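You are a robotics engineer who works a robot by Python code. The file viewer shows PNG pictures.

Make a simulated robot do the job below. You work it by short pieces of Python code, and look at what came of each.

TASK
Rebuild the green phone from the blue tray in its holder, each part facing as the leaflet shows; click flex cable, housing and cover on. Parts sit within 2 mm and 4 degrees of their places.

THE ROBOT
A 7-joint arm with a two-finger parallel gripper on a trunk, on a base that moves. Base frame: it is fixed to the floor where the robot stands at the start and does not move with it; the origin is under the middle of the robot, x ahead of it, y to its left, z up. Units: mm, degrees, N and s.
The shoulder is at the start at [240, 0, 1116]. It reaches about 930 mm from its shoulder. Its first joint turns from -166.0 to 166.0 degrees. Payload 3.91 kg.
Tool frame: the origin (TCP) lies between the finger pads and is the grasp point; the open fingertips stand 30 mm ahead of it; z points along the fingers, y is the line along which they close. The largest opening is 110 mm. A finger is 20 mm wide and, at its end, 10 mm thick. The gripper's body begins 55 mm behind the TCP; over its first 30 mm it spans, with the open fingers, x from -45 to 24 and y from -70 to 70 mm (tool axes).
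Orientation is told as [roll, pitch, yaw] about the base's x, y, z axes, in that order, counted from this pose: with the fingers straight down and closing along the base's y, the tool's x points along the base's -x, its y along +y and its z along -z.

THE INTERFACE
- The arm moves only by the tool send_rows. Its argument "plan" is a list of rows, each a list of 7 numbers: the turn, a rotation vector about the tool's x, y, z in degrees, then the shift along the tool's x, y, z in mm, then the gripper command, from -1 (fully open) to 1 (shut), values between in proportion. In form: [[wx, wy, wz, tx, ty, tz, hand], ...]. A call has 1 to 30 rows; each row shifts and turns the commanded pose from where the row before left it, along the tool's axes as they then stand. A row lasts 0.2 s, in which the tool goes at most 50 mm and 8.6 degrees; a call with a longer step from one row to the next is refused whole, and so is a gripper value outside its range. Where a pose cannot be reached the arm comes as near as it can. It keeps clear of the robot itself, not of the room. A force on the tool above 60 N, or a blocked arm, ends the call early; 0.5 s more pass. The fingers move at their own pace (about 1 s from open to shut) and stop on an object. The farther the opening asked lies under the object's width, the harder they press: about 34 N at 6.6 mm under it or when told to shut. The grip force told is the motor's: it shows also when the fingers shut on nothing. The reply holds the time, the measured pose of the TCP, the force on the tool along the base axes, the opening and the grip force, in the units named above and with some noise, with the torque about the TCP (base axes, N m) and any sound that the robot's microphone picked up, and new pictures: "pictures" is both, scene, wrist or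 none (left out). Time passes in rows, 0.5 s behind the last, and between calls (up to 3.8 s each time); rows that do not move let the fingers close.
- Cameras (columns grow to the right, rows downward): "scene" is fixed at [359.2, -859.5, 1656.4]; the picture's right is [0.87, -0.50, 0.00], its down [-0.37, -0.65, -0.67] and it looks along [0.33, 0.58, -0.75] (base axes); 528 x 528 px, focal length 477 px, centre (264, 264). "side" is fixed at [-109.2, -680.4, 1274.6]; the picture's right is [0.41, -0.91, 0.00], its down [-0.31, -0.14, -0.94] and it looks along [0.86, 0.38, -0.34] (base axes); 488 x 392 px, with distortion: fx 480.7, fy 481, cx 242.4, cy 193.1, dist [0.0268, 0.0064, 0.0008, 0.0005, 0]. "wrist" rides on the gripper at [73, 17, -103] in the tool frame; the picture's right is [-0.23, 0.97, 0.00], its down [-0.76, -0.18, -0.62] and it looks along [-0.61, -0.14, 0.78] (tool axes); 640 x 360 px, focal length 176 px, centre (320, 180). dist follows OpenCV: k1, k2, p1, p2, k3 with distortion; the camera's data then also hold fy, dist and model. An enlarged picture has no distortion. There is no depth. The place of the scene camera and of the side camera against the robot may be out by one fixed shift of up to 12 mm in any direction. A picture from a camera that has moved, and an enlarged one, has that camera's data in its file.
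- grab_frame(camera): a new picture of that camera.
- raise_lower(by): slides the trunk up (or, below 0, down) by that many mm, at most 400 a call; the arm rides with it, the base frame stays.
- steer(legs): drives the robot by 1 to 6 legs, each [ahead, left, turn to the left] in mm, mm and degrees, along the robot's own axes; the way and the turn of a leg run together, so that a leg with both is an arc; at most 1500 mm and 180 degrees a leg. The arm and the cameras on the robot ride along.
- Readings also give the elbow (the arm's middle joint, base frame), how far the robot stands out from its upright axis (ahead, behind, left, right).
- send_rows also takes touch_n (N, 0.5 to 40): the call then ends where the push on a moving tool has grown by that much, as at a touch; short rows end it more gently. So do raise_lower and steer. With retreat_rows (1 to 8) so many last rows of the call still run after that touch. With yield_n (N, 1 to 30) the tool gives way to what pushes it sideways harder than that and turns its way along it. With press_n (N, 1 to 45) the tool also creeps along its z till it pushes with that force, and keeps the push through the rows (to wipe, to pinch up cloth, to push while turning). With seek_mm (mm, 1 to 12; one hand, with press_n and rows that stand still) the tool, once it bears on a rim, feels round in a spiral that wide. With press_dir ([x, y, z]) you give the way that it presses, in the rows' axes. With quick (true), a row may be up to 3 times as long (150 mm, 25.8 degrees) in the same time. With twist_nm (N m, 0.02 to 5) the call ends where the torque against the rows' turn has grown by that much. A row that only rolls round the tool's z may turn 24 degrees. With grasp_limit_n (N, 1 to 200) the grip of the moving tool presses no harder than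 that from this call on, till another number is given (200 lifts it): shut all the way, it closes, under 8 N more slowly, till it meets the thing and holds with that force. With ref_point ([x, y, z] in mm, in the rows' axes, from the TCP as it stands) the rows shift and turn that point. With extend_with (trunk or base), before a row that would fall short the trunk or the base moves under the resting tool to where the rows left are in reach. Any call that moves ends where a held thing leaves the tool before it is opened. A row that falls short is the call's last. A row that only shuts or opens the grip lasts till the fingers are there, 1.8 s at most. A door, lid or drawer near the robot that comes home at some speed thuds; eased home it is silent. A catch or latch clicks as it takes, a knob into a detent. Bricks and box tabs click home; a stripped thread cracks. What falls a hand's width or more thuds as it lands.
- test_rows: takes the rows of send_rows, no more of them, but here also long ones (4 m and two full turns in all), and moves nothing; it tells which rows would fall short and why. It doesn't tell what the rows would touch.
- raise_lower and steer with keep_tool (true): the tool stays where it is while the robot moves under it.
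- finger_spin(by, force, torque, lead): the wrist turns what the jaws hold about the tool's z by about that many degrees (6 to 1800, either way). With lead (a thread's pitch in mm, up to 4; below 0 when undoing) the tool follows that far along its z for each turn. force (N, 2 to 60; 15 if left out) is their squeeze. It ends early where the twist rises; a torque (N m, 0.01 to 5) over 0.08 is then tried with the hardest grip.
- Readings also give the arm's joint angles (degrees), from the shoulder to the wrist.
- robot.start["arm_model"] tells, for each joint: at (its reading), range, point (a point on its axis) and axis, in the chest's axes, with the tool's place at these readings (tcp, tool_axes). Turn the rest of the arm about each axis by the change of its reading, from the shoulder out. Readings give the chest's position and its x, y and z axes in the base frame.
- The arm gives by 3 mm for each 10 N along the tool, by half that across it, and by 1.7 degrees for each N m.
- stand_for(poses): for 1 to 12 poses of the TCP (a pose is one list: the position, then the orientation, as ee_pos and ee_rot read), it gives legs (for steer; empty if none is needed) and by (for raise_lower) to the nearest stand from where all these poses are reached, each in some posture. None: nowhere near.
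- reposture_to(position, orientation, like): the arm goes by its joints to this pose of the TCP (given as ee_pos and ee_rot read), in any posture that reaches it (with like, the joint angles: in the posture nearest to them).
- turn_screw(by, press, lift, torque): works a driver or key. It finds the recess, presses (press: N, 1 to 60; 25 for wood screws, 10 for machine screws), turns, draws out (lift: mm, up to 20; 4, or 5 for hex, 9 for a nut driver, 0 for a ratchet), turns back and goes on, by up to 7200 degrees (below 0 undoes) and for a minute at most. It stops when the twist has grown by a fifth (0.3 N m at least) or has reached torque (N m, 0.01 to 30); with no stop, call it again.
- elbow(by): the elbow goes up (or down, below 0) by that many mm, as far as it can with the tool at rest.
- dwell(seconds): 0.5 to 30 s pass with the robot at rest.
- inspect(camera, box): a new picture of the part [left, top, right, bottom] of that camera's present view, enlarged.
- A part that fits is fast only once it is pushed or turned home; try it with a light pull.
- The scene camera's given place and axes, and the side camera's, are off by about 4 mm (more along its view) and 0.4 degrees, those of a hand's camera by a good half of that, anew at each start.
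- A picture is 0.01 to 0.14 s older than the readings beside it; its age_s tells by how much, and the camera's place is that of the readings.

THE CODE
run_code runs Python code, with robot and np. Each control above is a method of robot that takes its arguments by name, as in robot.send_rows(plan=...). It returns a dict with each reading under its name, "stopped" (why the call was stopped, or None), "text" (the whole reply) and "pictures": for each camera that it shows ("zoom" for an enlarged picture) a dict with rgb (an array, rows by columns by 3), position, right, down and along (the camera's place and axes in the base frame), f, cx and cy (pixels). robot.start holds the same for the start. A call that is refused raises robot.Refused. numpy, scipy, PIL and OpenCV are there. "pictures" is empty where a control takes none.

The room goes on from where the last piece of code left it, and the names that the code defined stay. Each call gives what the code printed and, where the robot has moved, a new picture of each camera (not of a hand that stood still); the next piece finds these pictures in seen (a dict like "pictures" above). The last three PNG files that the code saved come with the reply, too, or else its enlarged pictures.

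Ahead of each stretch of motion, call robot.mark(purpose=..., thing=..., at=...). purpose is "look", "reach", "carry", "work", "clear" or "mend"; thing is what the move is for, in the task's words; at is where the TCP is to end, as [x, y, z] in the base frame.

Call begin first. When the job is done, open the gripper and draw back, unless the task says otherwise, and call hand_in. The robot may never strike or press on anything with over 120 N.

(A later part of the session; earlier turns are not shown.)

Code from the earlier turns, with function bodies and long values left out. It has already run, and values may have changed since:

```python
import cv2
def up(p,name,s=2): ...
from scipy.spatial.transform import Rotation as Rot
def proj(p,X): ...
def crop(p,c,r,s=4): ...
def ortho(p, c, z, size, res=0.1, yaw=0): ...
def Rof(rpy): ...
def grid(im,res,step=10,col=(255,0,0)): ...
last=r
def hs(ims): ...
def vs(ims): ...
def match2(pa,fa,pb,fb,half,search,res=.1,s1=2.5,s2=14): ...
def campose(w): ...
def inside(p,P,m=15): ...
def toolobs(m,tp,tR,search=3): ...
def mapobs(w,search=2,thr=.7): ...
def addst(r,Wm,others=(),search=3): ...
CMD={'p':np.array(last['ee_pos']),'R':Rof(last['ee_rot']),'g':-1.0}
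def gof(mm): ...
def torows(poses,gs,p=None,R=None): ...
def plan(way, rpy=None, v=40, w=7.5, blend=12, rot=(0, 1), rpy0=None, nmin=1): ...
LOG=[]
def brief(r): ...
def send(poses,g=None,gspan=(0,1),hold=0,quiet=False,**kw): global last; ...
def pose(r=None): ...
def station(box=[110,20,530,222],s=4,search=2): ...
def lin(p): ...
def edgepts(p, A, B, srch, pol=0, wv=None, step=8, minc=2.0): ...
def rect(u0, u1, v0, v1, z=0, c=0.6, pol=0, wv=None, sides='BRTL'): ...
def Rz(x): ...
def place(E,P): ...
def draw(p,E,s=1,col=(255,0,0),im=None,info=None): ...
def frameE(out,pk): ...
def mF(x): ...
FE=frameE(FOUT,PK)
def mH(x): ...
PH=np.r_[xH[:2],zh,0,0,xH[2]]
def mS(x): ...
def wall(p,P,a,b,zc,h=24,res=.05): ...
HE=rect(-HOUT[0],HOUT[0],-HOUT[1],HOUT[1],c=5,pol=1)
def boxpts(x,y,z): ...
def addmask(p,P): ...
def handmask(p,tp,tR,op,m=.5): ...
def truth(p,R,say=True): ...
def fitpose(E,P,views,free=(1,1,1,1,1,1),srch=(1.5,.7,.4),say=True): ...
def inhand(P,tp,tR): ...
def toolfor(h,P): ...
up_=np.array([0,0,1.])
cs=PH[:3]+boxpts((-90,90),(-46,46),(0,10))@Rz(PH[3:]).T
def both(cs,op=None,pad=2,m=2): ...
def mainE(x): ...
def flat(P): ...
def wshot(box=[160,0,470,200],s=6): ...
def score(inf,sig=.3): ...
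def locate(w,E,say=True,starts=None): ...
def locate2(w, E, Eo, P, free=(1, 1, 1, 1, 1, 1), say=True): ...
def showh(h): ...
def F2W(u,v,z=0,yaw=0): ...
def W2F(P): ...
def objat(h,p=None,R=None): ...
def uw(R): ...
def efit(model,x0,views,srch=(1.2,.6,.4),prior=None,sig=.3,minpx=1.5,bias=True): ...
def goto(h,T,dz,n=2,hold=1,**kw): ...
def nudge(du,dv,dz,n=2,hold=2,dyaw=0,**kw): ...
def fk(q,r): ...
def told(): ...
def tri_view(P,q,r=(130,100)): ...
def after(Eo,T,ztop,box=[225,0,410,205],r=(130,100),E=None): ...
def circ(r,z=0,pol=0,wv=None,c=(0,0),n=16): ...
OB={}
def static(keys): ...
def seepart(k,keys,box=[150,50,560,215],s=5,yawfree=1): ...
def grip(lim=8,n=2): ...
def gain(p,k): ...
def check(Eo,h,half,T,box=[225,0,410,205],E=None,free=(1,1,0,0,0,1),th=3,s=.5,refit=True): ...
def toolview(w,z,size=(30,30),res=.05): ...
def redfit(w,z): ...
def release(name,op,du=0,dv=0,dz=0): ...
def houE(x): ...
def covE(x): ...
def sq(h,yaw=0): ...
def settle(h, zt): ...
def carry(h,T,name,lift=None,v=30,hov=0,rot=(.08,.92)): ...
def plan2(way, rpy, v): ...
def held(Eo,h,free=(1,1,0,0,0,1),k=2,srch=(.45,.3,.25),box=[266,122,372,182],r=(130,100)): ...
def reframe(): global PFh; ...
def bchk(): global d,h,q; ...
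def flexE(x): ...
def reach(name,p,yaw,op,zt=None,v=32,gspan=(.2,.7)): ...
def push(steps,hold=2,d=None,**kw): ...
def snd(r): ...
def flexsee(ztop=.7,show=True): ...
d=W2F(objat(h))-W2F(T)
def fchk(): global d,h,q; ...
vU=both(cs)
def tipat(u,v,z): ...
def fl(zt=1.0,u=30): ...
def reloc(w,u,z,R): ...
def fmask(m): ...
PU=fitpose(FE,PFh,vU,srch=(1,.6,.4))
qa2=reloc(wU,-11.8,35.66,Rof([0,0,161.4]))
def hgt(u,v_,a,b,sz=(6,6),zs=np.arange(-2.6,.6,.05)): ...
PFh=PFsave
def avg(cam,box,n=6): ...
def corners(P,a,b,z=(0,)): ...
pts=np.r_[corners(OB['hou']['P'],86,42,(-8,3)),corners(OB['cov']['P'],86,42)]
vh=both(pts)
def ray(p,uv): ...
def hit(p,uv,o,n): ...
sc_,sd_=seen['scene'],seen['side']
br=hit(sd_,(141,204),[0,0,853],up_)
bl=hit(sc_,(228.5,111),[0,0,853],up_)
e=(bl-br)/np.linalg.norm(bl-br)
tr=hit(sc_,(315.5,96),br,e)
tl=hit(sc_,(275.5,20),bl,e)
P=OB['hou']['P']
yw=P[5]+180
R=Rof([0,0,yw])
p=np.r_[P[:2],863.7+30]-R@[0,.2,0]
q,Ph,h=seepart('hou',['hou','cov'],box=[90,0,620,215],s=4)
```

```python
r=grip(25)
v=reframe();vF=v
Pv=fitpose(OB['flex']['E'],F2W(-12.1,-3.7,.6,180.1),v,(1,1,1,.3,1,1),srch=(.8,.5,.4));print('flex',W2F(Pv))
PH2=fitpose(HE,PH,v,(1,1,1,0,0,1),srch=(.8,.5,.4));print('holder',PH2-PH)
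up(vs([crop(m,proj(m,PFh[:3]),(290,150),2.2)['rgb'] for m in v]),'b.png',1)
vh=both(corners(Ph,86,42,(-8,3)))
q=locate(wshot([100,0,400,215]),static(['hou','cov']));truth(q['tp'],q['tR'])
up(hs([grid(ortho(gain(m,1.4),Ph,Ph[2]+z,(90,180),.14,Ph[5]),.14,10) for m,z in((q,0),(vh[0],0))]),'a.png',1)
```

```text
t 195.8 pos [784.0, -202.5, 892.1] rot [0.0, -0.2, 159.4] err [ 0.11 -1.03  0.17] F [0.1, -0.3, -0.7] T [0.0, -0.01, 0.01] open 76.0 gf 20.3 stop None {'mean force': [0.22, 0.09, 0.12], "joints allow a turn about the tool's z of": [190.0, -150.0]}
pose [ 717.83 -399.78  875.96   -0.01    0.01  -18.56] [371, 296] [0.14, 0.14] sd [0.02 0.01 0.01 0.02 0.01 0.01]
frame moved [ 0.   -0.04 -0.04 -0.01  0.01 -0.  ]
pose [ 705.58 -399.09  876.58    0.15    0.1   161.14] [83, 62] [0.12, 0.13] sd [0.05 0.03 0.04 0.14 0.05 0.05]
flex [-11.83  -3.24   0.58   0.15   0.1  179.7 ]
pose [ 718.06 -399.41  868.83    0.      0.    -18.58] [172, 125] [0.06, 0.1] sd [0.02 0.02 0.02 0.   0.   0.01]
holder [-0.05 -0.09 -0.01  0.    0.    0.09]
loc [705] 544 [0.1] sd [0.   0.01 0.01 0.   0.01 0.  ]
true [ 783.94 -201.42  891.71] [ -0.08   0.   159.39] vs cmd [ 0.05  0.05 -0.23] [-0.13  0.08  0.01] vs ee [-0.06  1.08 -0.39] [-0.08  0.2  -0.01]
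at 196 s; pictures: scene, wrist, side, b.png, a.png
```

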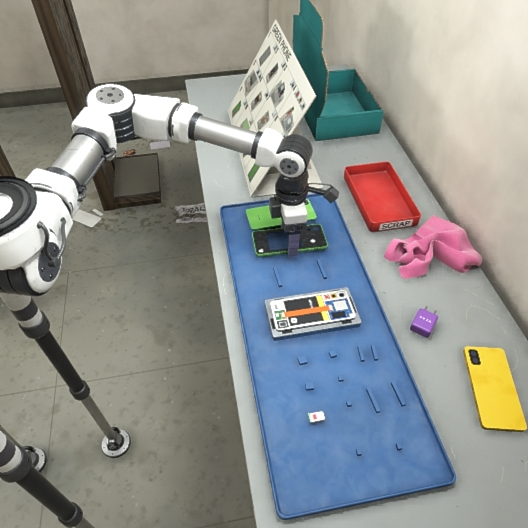

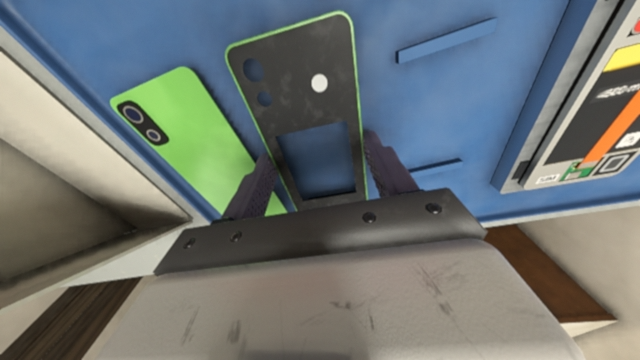

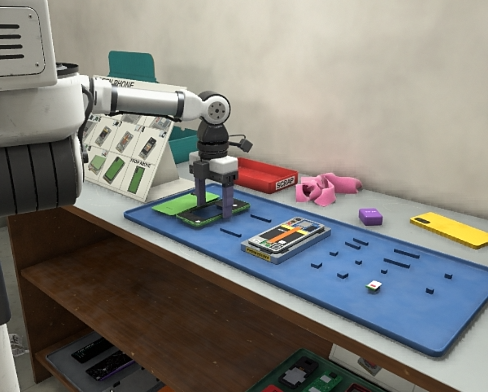

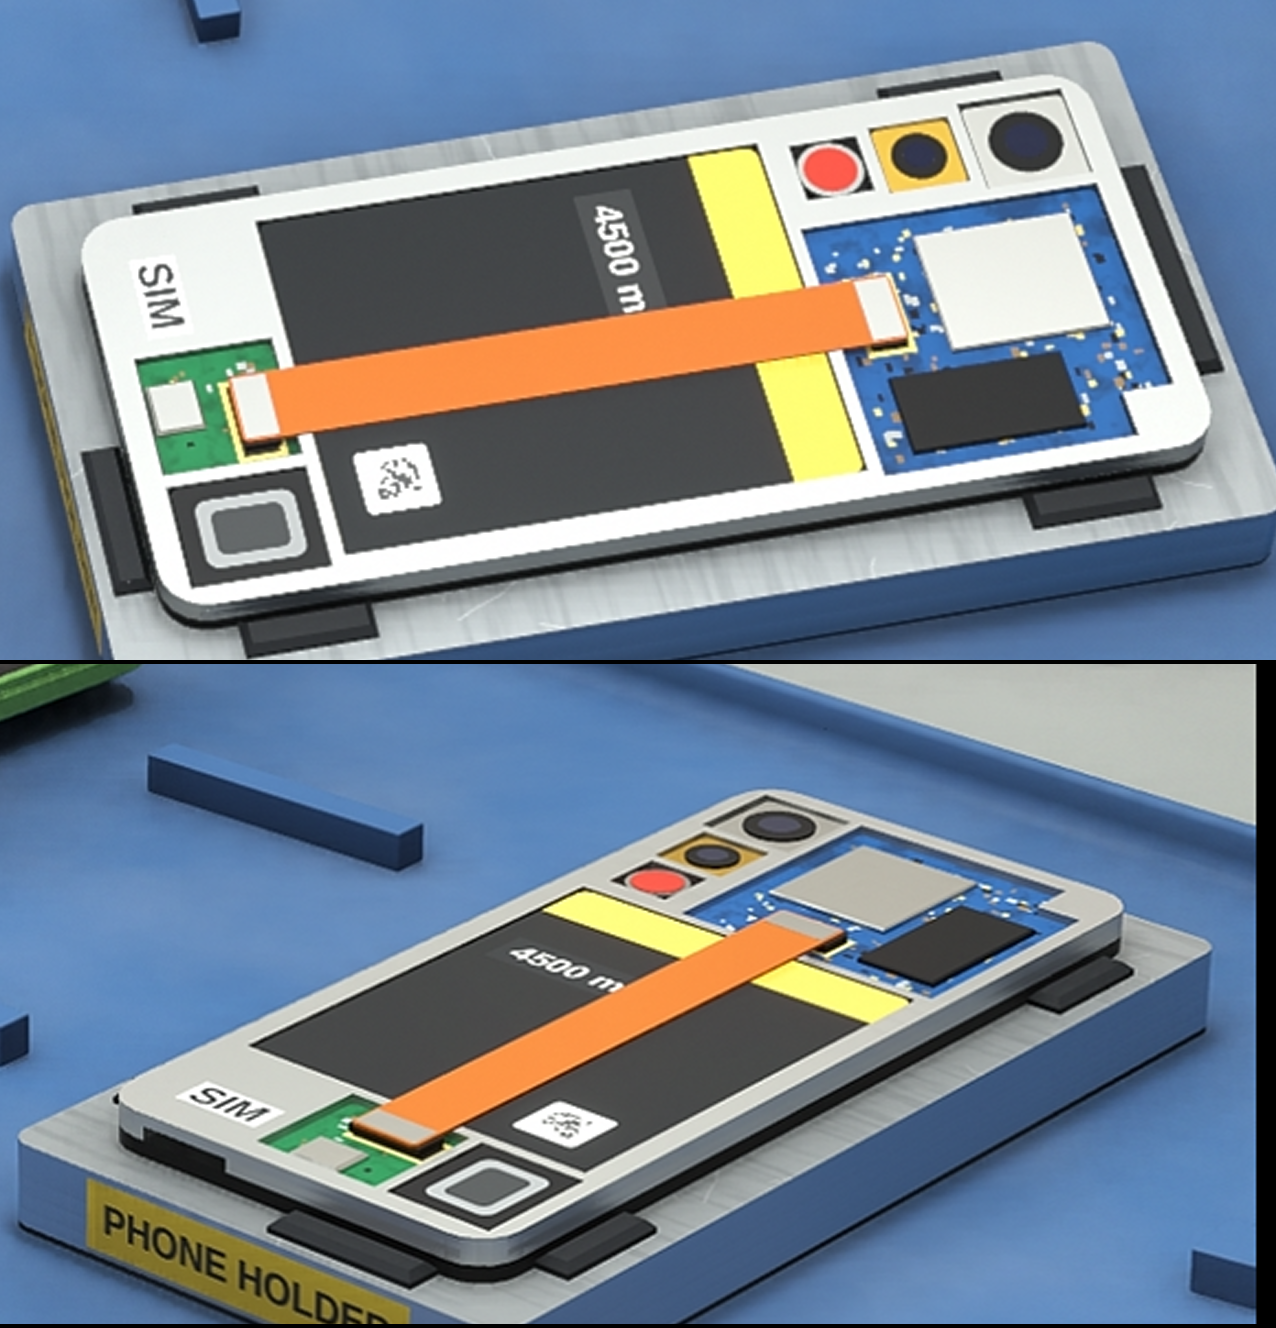

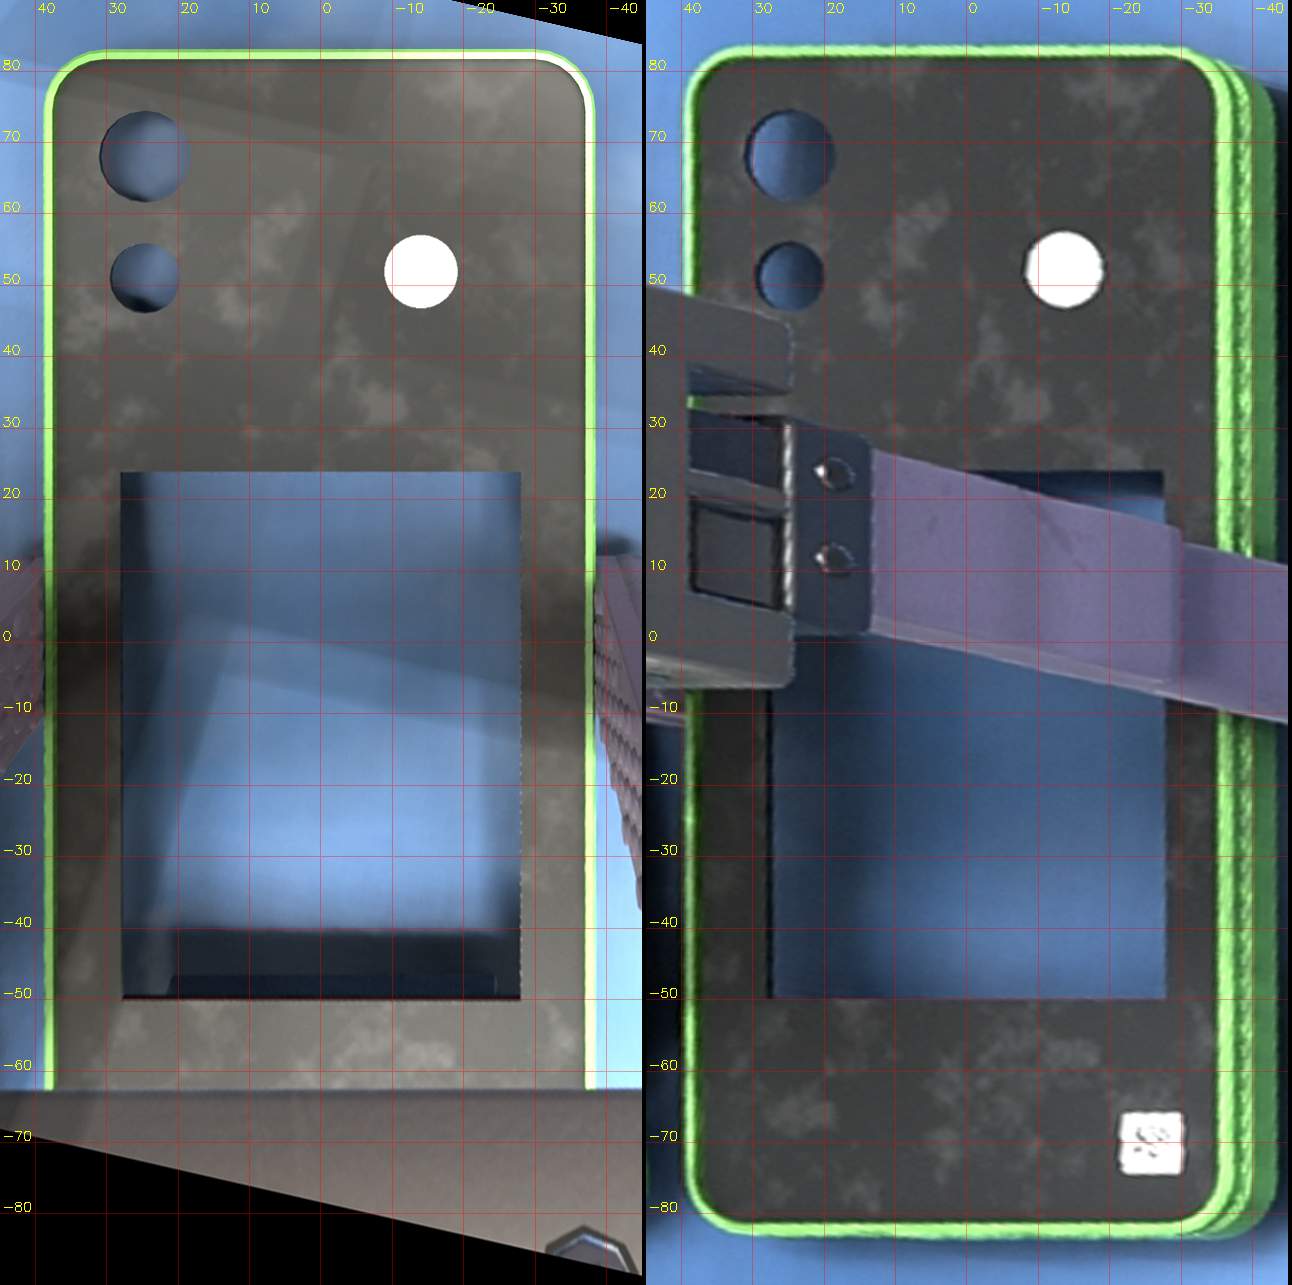

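```python
def inF(P,F):
    a=Rot.from_matrix(Rz(F[3:]).T@Rz(P[3:])).as_euler('xyz',degrees=True);return np.r_[Rz(F[3:]).T@(P[:3]-F[:3]),a]
def atF(F,u,v,z,yaw=0):return np.r_[F[:3]+Rz(F[3:])@[u,v,z],0,0,F[5]+yaw]
def MB(x):return rect(x[3],x[4],x[5],x[6],x[7],pol=1,wv=(1,0,0))+rect(x[8],x[9],x[10],x[11],x[12],pol=-1,wv=(0,0,1))+rect(-19.7,-12,-1.6,13.6,.2,pol=1,wv=(1,0,0),sides='RTL')
x0=np.array([53.13,-9.63,-.4,-6,18.1,-2.8,18.8,1.2,-17.4,9,-20.1,-6.3,1.0])
for m in (qa2,*vU):m.pop('mask',None)
handmask(qa2,qa2['tp'],qa2['tR'],0)
for m in vU:handmask(m,qa2['tp'],qa2['tR'],0,2)
x,inf=efit(lambda x:[place(MB(x),atF(PU,x[0],x[1],-1.4,x[2]))]*3,x0,[qa2]+vU,srch=(1.2,.6,.3),prior=[1]*13);print(x,inf['n'],inf['med'],inf['sd'])
EM2=MB(x);PFn=fitpose(FE,PFh,vF,srch=(.8,.5,.4))
for vv,F in((vU,PU),(vF,PFn)):
    P=fitpose(EM2,atF(F,x[0],x[1],-1.4,x[2]),vv,(1,1,0,0,0,1),srch=(.8,.5,.4));print('main',inF(P,F))
Pm=P;print('flex in board',inF(Pv,Pm))
up(hs([draw(crop(qa2,proj(qa2,Pm[:3]),(260,260),1.3),place(EM2,atF(PU,x[0],x[1],-1.4,x[2]))),draw(crop(vF[0],proj(vF[0],Pm[:3]),(85,85),4),place(EM2,Pm))]),'a.png',1)
```

```text
[ 52.68  -9.79  -0.1   -6.83  17.79  -2.82  18.81   1.01 -18.2    9.   -20.13  -6.03   0.35] [231, 57, 43] [0.03, 0.25, 0.51] [0.01 0.01 0.02 0.01 0.01 0.02 0.02 0.05 0.02 0.01 0.01 0.01 0.05]
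pose [ 717.83 -399.78  875.96   -0.01    0.01  -18.56] [371, 296] [0.14, 0.14] sd [0.02 0.01 0.01 0.02 0.01 0.01]
pose [ 764.99 -425.89  874.52    0.     -0.    -18.53] [57, 44] [0.17, 0.53] sd [0.03 0.03 0.   0.   0.   0.11]
main [52.74 -9.77 -1.4   0.   -0.02  0.02]
pose [ 764.93 -425.36  874.55    0.     -0.    -18.51] [62, 43] [0.21, 0.66] sd [0.03 0.03 0.   0.   0.   0.1 ]
main [52.79 -9.25 -1.4   0.01 -0.01  0.05]
flex in board [-64.62   6.07   2.03   0.15   0.1  179.66]
at 196 s; pictures: a.png
```

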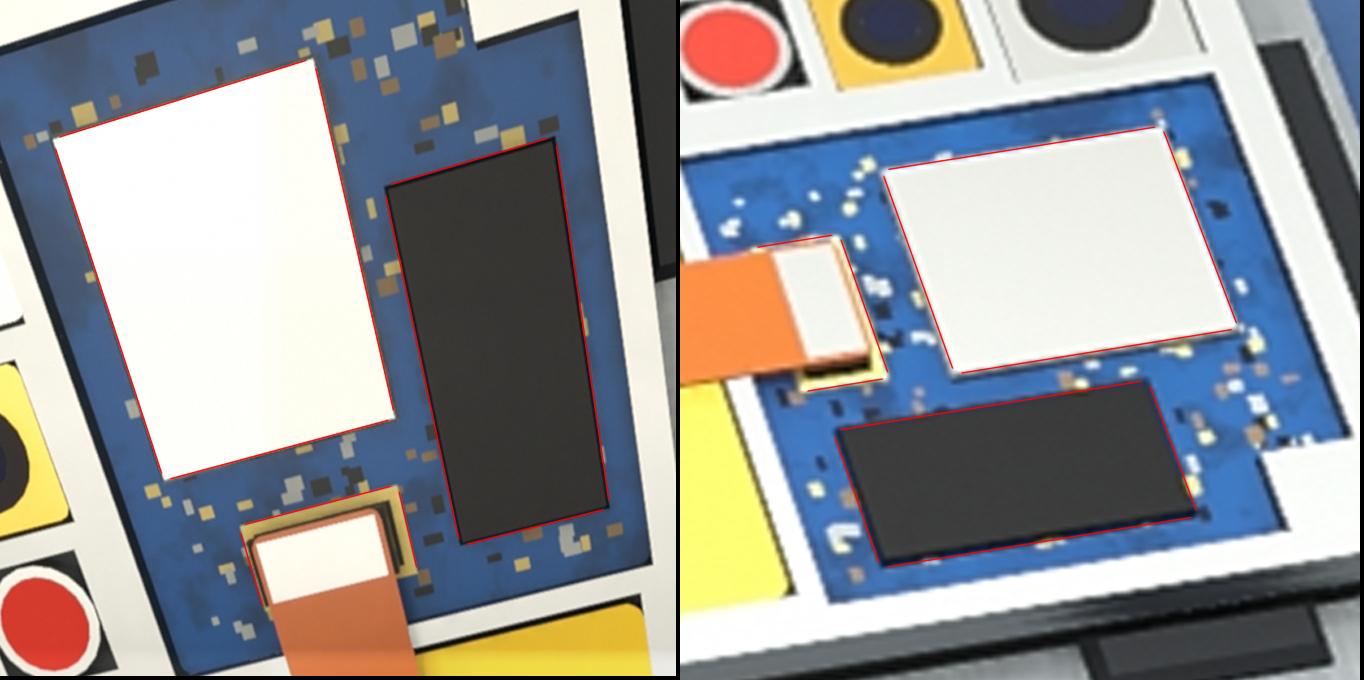

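```python
def rel(mA,FA,mB,FB_,u,v_,z,sz,ch=0,mask=None,res=.1):
    A=ortho(mA,atF(FA,u,v_,0),FA[2]+z,sz,res,FA[5])[...,ch].astype(np.float32);B=ortho(mB,atF(FB_,u,v_,0),FB_[2]+z,sz,res,FB_[5])[...,ch].astype(np.float32)
    M=np.eye(2,3,dtype=np.float32);cc,M=cv2.findTransformECC(A,B,M,cv2.MOTION_EUCLIDEAN,(3,200,1e-7),mask,5)
    c=np.array([A.shape[1]/2,A.shape[0]/2]);dd=M@np.r_[c,1]-c
    return np.array([-dd[1]*res,-dd[0]*res,-np.degrees(np.arctan2(M[1,0],M[0,0])),cc])
for i in(0,1):
    print('main du dv dyaw',rel(vU[i],PU,vF[i],PFn,58,-6,-1.0,(34,33)),'grn',rel(vU[i],PU,vF[i],PFn,-70.5,-1.5,-1.0,(17,9)))
for vv,F in((vU,PU),(vF,PFn)):
    for vs_ in (vv,vv[:1],vv[1:]):
        P=fitpose(OB['flex']['E'],atF(F,-11.8,-3.4,1.72 if vv is vU else .6,180),vs_,(1,1,0,0,0,1),srch=(.8,.5,.4),say=False);print(inF(P,F))
up(hs([ortho(gain(m,1.2),atF(F,-12,-4,0),F[2]+.6,(40,116),.12,F[5]) for m,F in((vF[0],PFn),(vF[1],PFn))]),'a.png',1)
```

```text
main du dv dyaw [ 0.07  0.52 -0.03  1.  ] grn [ 0.01  0.12 -0.04  0.99]
main du dv dyaw [-0.02  0.48  0.27  0.94] grn [-0.01  0.01  0.18  0.99]
[ -11.81   -3.44    1.72   -0.      0.02 -179.98]
[ -11.85   -3.45    1.72   -0.      0.02 -179.93]
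[-11.65  -3.42   1.72  -0.     0.02 179.94]
[-11.82  -3.22   0.6   -0.01   0.01 179.79]
[-11.8   -3.22   0.6   -0.01   0.01 179.84]
[-11.86  -3.21   0.6   -0.01   0.01 179.72]
at 196 s; pictures: a.png
```

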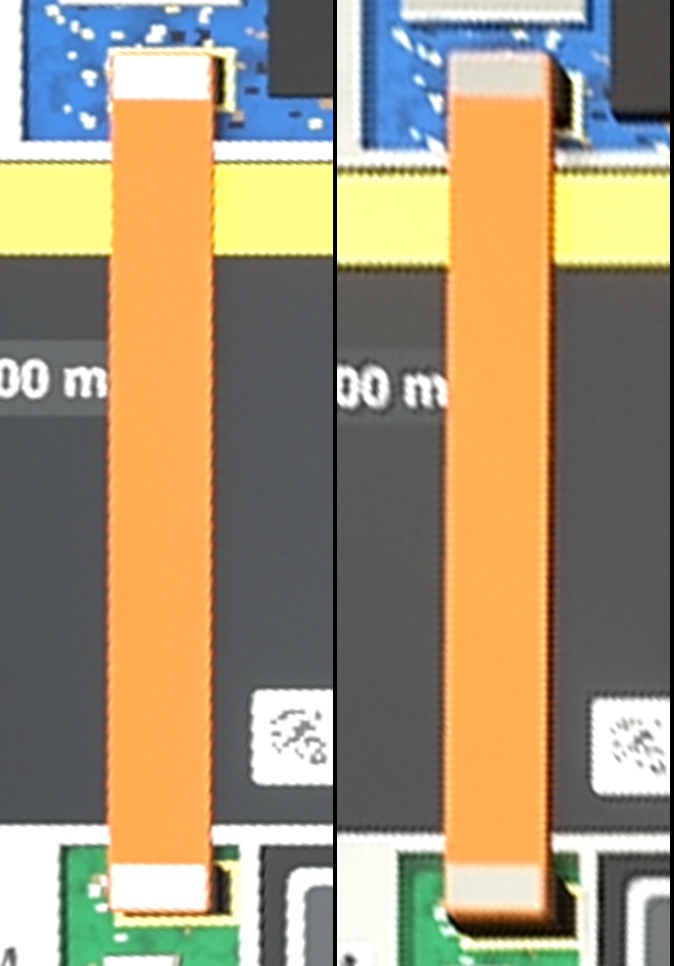

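```python
EH=OB['hou']['E'][:24]+rect(-81.7,81.7,-37,37,0,c=9,pol=-1,wv=(0,1,0))
EHw=OB['hou']['E']
Ph=fitpose(EHw,Ph,[q]+vh,(1,1,1,1,1,1),srch=(.8,.5,.3));h=inhand(Ph,CMD['p'],CMD['R']);showh(h)
Ph=fitpose(EHw,Ph,[q],(1,1,0,0,0,1),srch=(.8,.5,.3));h=inhand(Ph,CMD['p'],CMD['R']);showh(h)
T=F2W(0,0,2.0,0)
r=carry(h,T,'housing',lift=PFh[2]+24+24,hov=8.5,v=34)
def hchk():
    global h,q,d
    w=wshot([190,0,400,215]);P=fitpose(EHw,objat(h),[w],(1,1,.3,.2,.2,1),srch=(.8,.5,.3),say=False);h=inhand(P,w['tp'],w['tR']);showh(h)
    v=both(np.r_[cs,corners(P,85,40,(2,))]);Pf=fitpose(EHw,P,v,srch=(2,1,.5,.3),say=False);print('fixed cams',W2F(Pf))
    Rr=Rz(P[3:])
    for bx in(((-83.5,-49.5),(-39,39)),((23.5,83.5),(-39,39)),((-83.5,83.5),(27.5,39)),((-83.5,83.5),(-39,-27.5))):addmask(w,P[:3]+boxpts(bx[0],bx[1],(-1.5,1.8))@Rr.T)
    E=place(FE,PFh)+place(HE,PH2)+place(OB['flex']['E'],F2W(-11.85,-3.2,.6,179.83))
    q=locate(w,E);truth(q['tp'],q['tR']);P=objat(h);d=W2F(P)-W2F(T);print('wrist',W2F(P))
    up(hs([cv2.resize(draw(q,E+place(EHw,P)),None,fx=.55,fy=.55,interpolation=cv2.INTER_AREA),vs([crop(m,proj(m,PFh[:3]),(290,150),1.2)['rgb'] for m in v])]),'a.png',1);return v
v=hchk()
```

```text
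pose [ 784.54 -201.86  867.64   -0.18   -0.08  -20.59] [466, 132, 99] [0.08, 0.1, 0.34] sd [0.   0.   0.01 0.02 0.01 0.  ]
in hand [ 0.71  0.23 24.07] [  -0.26   -0.08 -179.98]
pose [ 784.53 -201.86  867.64   -0.18   -0.08  -20.59] [466] [0.08] sd [0. 0. 0. 0. 0. 0.]
in hand [ 0.71  0.23 24.07] [  -0.26   -0.08 -179.98]
11 every row is in reach
t 198.5 pos [717.2, -400.5, 912.8] rot [-0.3, -0.2, 161.1] err [-0.02 -1.05  2.24] F [-0.1, -0.2, -1.2] T [0.0, -0.01, 0.0] open 76.0 gf 20.2 stop None {"joints allow a turn about the tool's z of": [220.0, -120.0]}
in hand [ 0.71  0.17 23.96] [ -0.65  -0.12 180.  ]
fixed cams [ 0.71  1.57 11.57  0.43 -1.17 -1.13]
loc [383] 326 [0.13] sd [0.04 0.02 0.02 0.03 0.05 0.01]
true [ 718.06 -399.37  913.6 ] [ -0.35  -0.22 161.07] vs cmd [0.83 0.09 3.04] [-0.09 -0.15 -0.35] vs ee [0.86 1.13 0.8 ] [-0.05 -0.02 -0.03]
wrist [ 0.7   0.44 13.64 -0.31  0.1  -0.37]
at 199 s; pictures: scene, wrist, side, a.png
```

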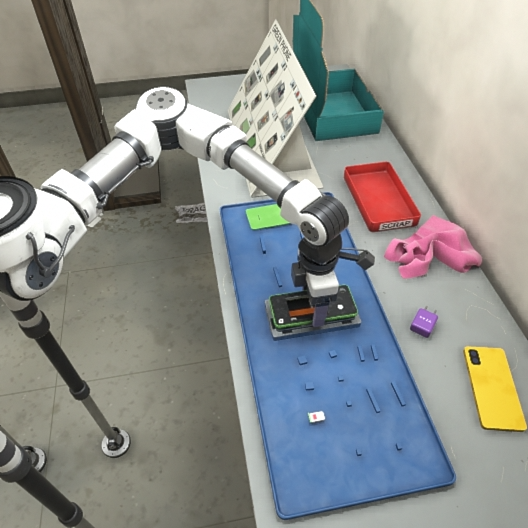

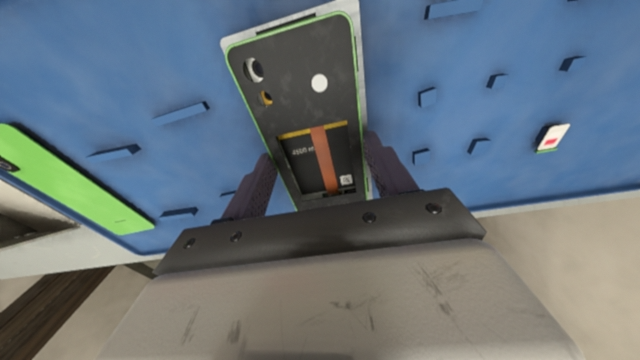

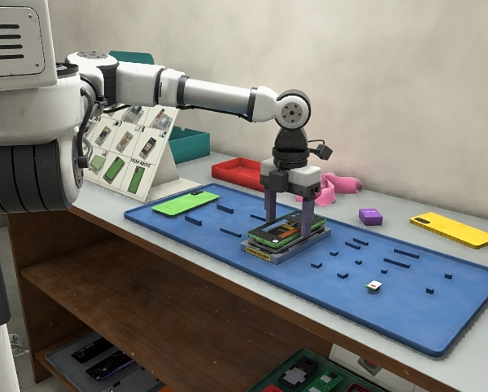

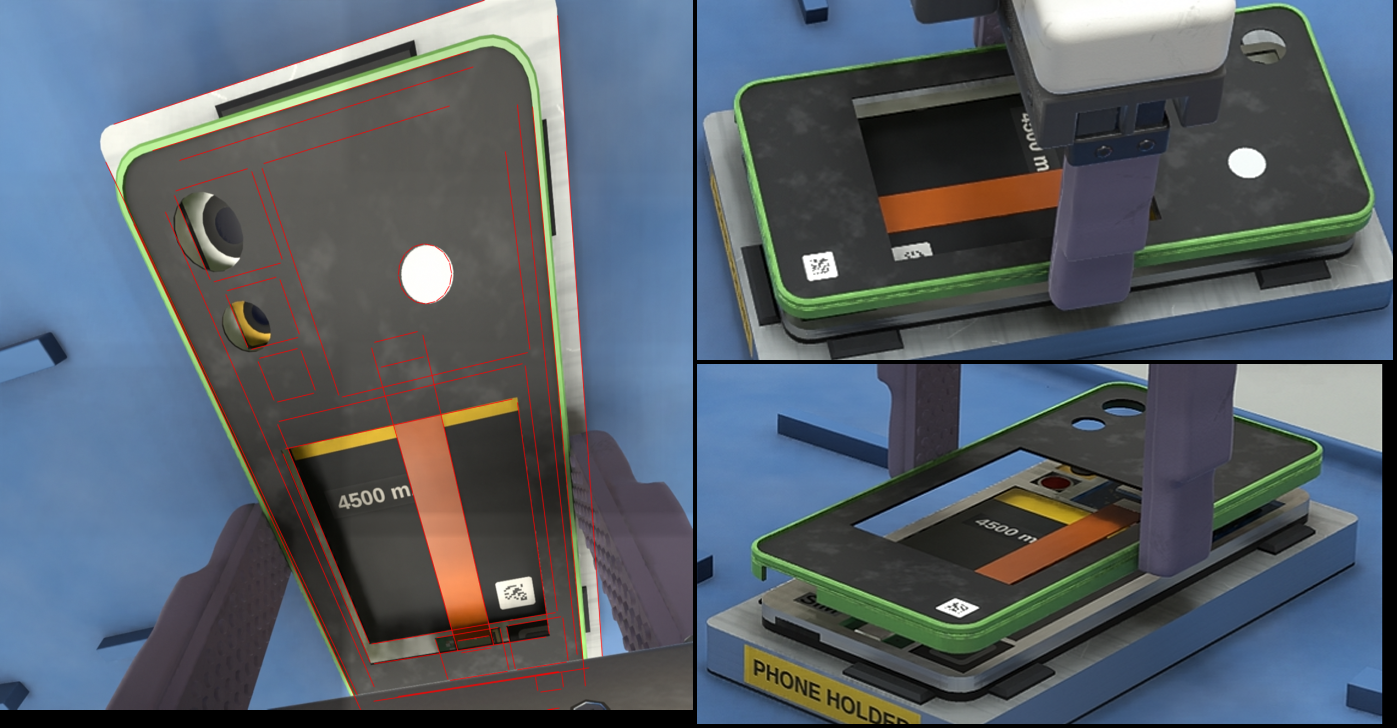

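```python
Pf=fitpose(EHw,objat(h),v,srch=(1,.5,.3));print('fixed',W2F(Pf))
T=F2W(0,0,3.8,0);p,R=toolfor(h,T);p0=CMD['p'].copy();dz=p0[2]-p[2]
ps=[(np.r_[p[:2],p0[2]-dz*f],R) for f in(.25,.5,.7,.87,1)]
r=send(ps,hold=2);snd(r)
v=hchk()
```

```text
pose [ 718.33 -399.54  889.14    0.18    0.02  -18.94] [113, 89] [0.12, 0.13] sd [0.03 0.03 0.03 0.03 0.02 0.02]
fixed [ 0.4   0.39 13.14  0.18  0.02 -0.38]
t 200.0 pos [716.4, -400.6, 902.4] rot [-0.3, -0.2, 161.5] err [-0.77 -0.93 -1.36] F [0.2, 0.4, -0.3] T [0.04, -0.01, -0.07] open 76.0 gf 20.5 stop None {'mean force': [0.3, 0.63, -0.03], "joints allow a turn about the tool's z of": [220.0, -120.0]}
SOUND {} []
in hand [ 0.71  0.18 23.99] [ -0.57  -0.12 180.  ]
fixed cams [-0.34 -0.38  2.43  0.18 -0.    0.01]
loc [377] 376 [0.05] sd [0.01 0.02 0.06 0.02 0.02 0.  ]
true [ 716.97 -399.77  902.83] [ -0.31  -0.07 161.46] vs cmd [-0.2  -0.1  -0.93] [0.35 0.05 0.01] vs ee [0.57 0.83 0.43] [-0.01  0.13 -0.04]
wrist [-0.13 -0.31  2.84 -0.26 -0.04  0.02]
at 200 s; pictures: scene, wrist, side, a.png
```

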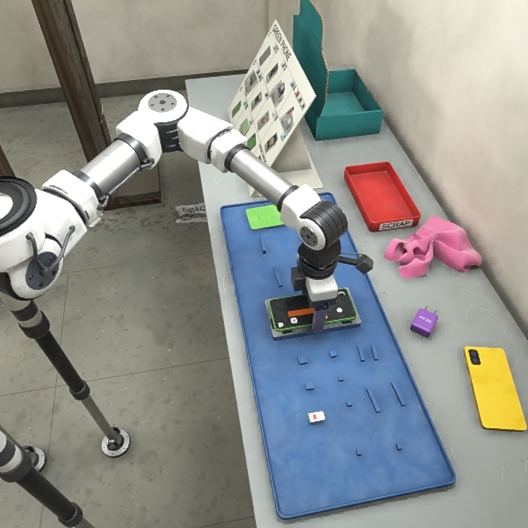

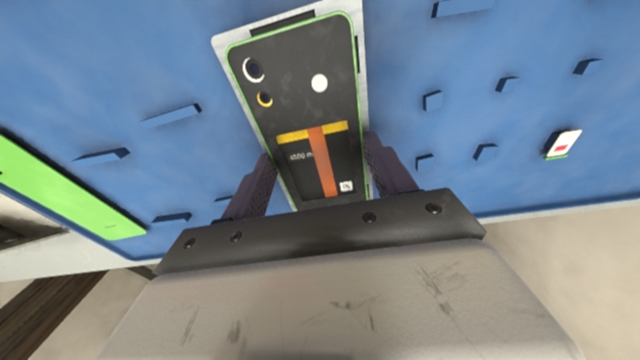

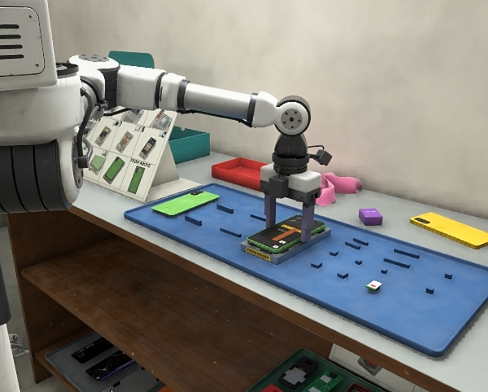

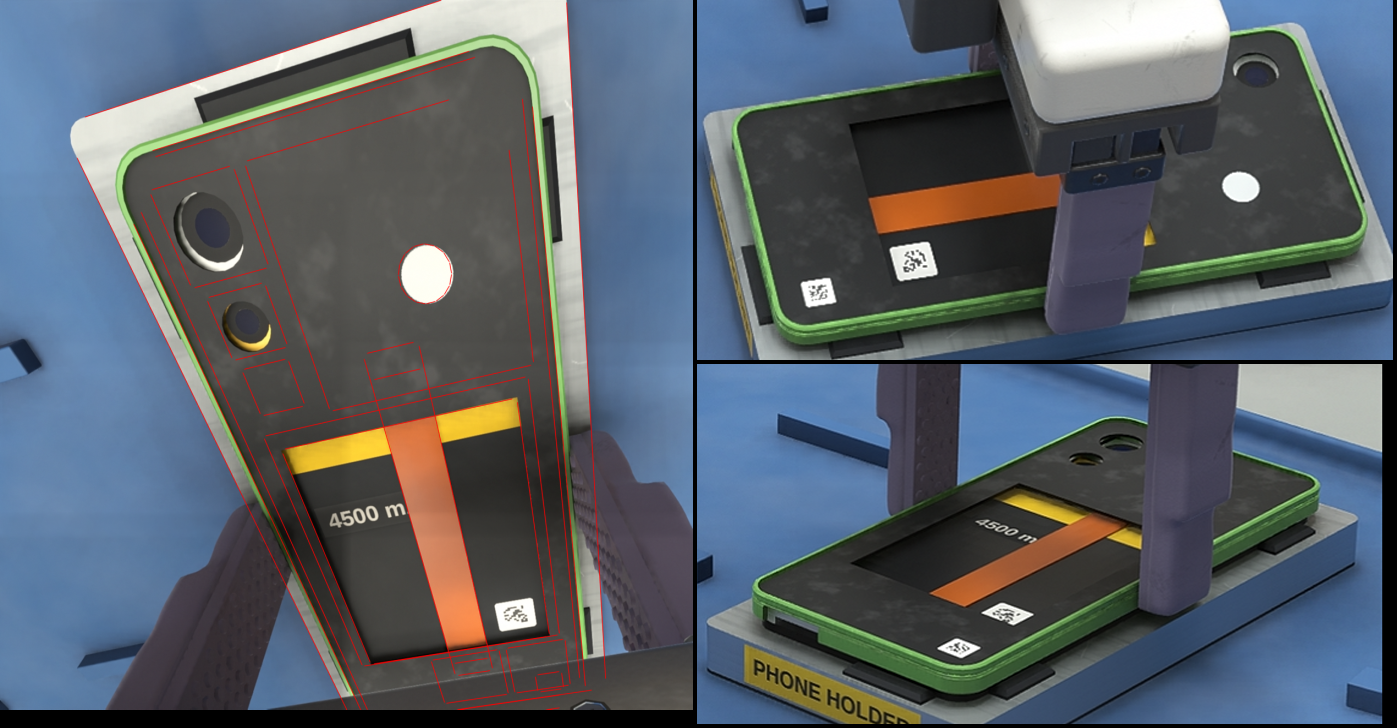

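```python
def hfix(z=2.0,E=None,P0=None):
    E=EHw if E is None else E
    v=both(np.r_[cs,corners(F2W(0,0,z),85,40,(3,))]);Pf=fitpose(E,F2W(-.2,-.2,z) if P0 is None else P0,v,srch=(1.2,.6,.3),say=False);print('fixed cams',W2F(Pf))
    up(vs([crop(m,proj(m,PFh[:3]),(290,150),2)['rgb'] for m in v]),'a.png',1);return Pf,v
robot.mark(purpose='work',thing='housing',at=(CMD['p']-up_*1.2).round(1).tolist())
pz0=CMD['p'].copy()
r=push([4,4,4],hold=3,grasp_limit_n=34)
Pf,v=hfix(1.6)
```

```text
t 201.3 pos [717.0, -400.2, 900.0] rot [-0.3, 0.1, 161.5] err [ 0.03 -0.43  9.17] F [-0.8, 2.9, 25.9] T [-0.21, 0.25, -0.02] open 75.7 gf 33.2 stop None {'mean force': [-0.2, 3.65, 25.49], "joints allow a turn about the tool's z of": [220.0, -120.0], 'heard': 'snap'}
fixed cams [-0.02 -0.08  1.02  0.08 -0.03 -0.01]
at 201 s; pictures: scene, wrist, side, a.png
```

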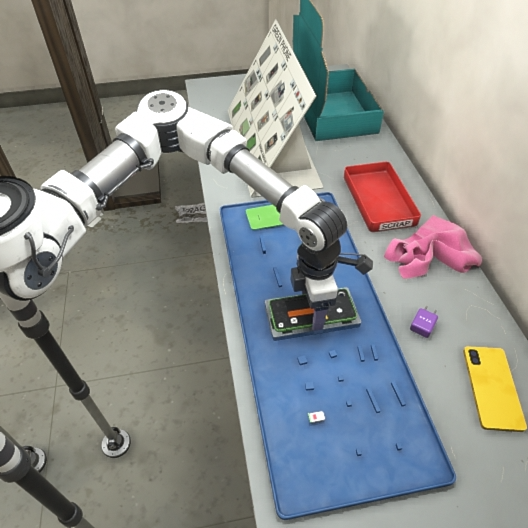

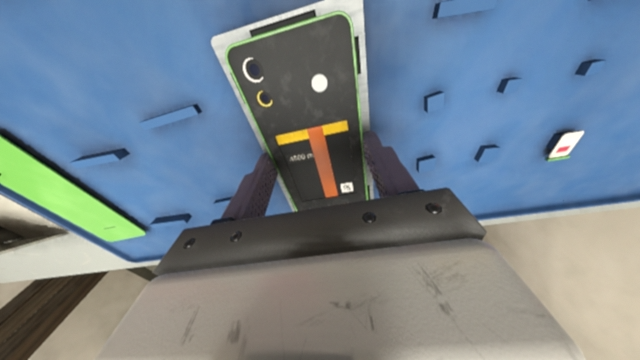

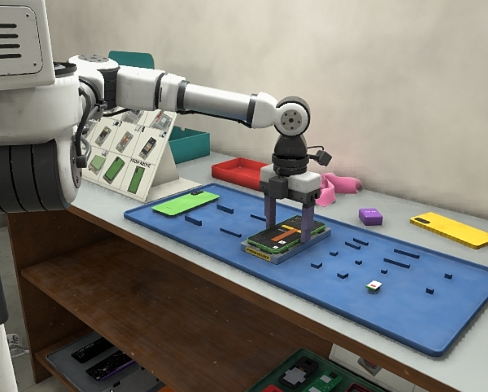

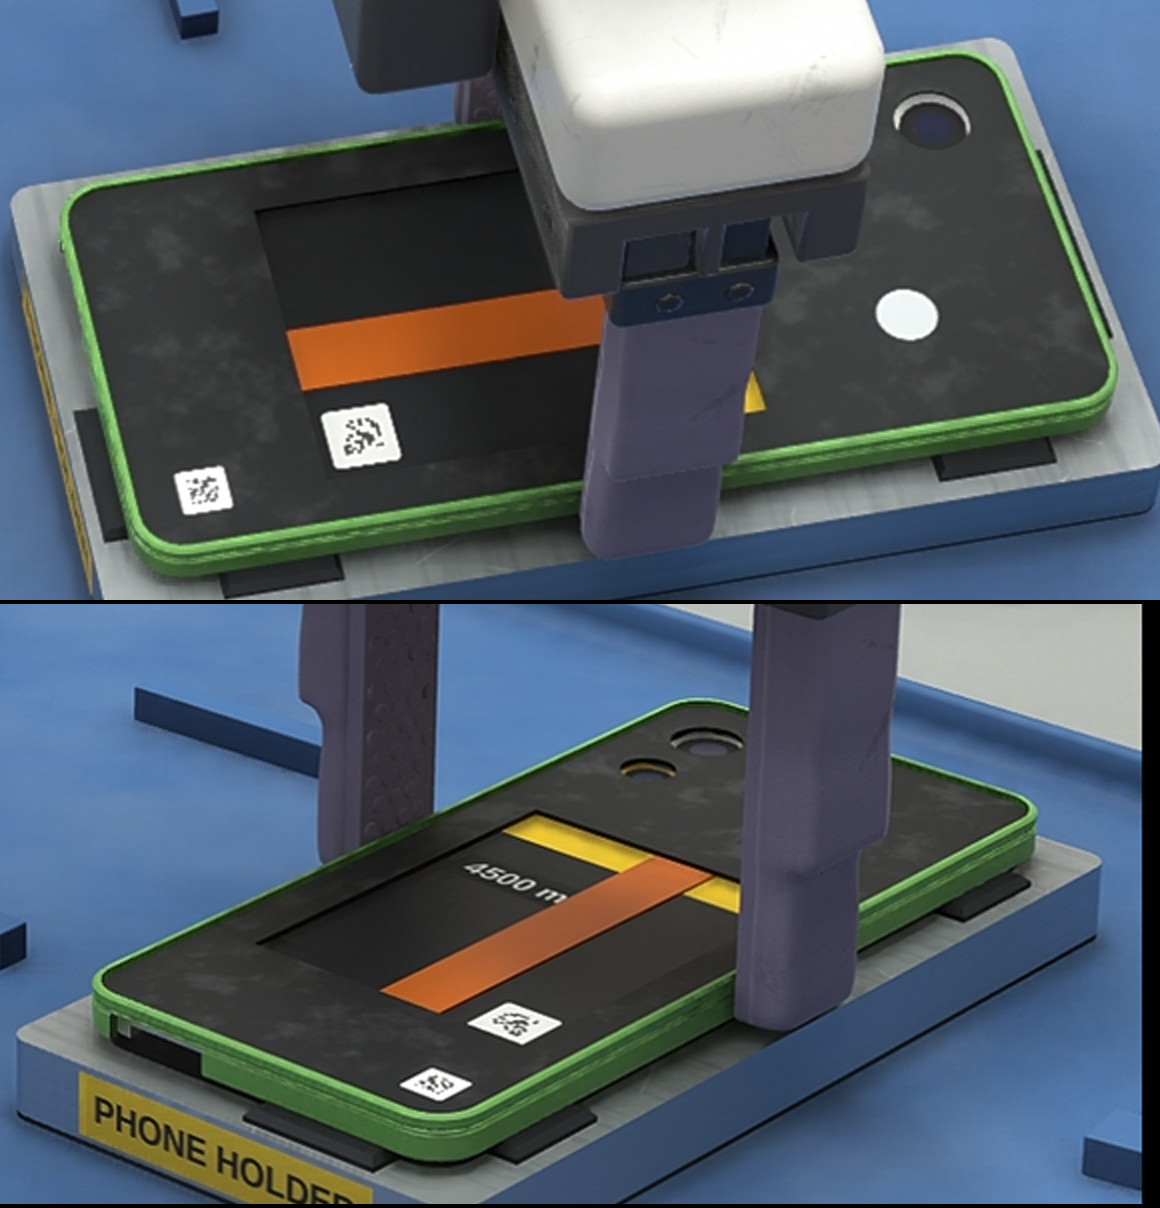

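```python
robot.mark(purpose='clear',thing='housing',at=(CMD['p']+up_*10.6).round(1).tolist())
p0=CMD['p'].copy();R=CMD['R'].copy();g=gof(83)
r=send([(p0+up_*z,R) for z in(4,8,10.6,10.6,10.6)],[1,1,1,g,g])
Pf,v=hfix(1.2);PHo=Pf.copy()
print('holder',fitpose(HE,PH2,v,(1,1,1,0,0,1),srch=(.8,.5,.4))-PH2)
vc=both(corners(OB['cov']['P'],86,42,(-8,3)));print(fitpose(OB['cov']['E'],OB['cov']['P'],vc,srch=(1,.6,.4))-OB['cov']['P'])
q=locate(wshot([190,0,400,215]),place(EHw,PHo)+place(HE,PH2));truth(q['tp'],q['tR']);print(W2F(np.r_[CMD['p'],0,0,0]))
Pc_=OB['cov']['P']
up(vs([wall(gain(vc[1],1.5),Pc_,(-70,-36.6),(-10,-36.6),0,10),wall(gain(vc[1],1.5),Pc_,(-81.6,30),(-81.6,-30),0,10),wall(gain(v[1],2),PFh,(-82.8,40),(-82.8,-20),-2,16)]),'b.png',1)
```

```text
t 202.8 pos [716.9, -400.0, 900.0] rot [-0.4, 0.1, 161.5] err [-0.07 -0.23 -1.43] F [1.2, 0.5, -0.1] T [0.01, -0.01, 0.02] open 82.7 gf 0.1 stop None {'mean force': [0.06, 0.17, 0.03], "joints allow a turn about the tool's z of": [220.0, -120.0]}
fixed cams [-0.   -0.08  1.19 -0.03 -0.03 -0.  ]
pose [ 718.08 -399.47  868.83   -0.      0.    -18.58] [122, 75] [0.07, 0.16] sd [0.03 0.03 0.04 0.   0.   0.01]
holder [ 0.02 -0.06  0.   -0.   -0.   -0.  ]
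pose [ 814.39 -113.05  863.25    0.01    0.06  -15.47] [62, 101] [0.07, 0.07] sd [0.05 0.05 0.03 0.02 0.02 0.04]
[-0.08 -0.27  0.11  0.01  0.06  0.07]
loc [572] 489 [0.08] sd [0.01 0.01 0.01 0.01 0.01 0.  ]
true [ 716.93 -399.83  900.16] [ -0.84   0.21 161.43] vs cmd [-0.04 -0.06 -1.27] [-0.54  0.28 -0.03] vs ee [0.03 0.17 0.16] [-0.44  0.11 -0.07]
[-0.83 -0.33 24.16  0.    0.   18.56]
at 203 s; pictures: scene, wrist, side, a.png, b.png
```

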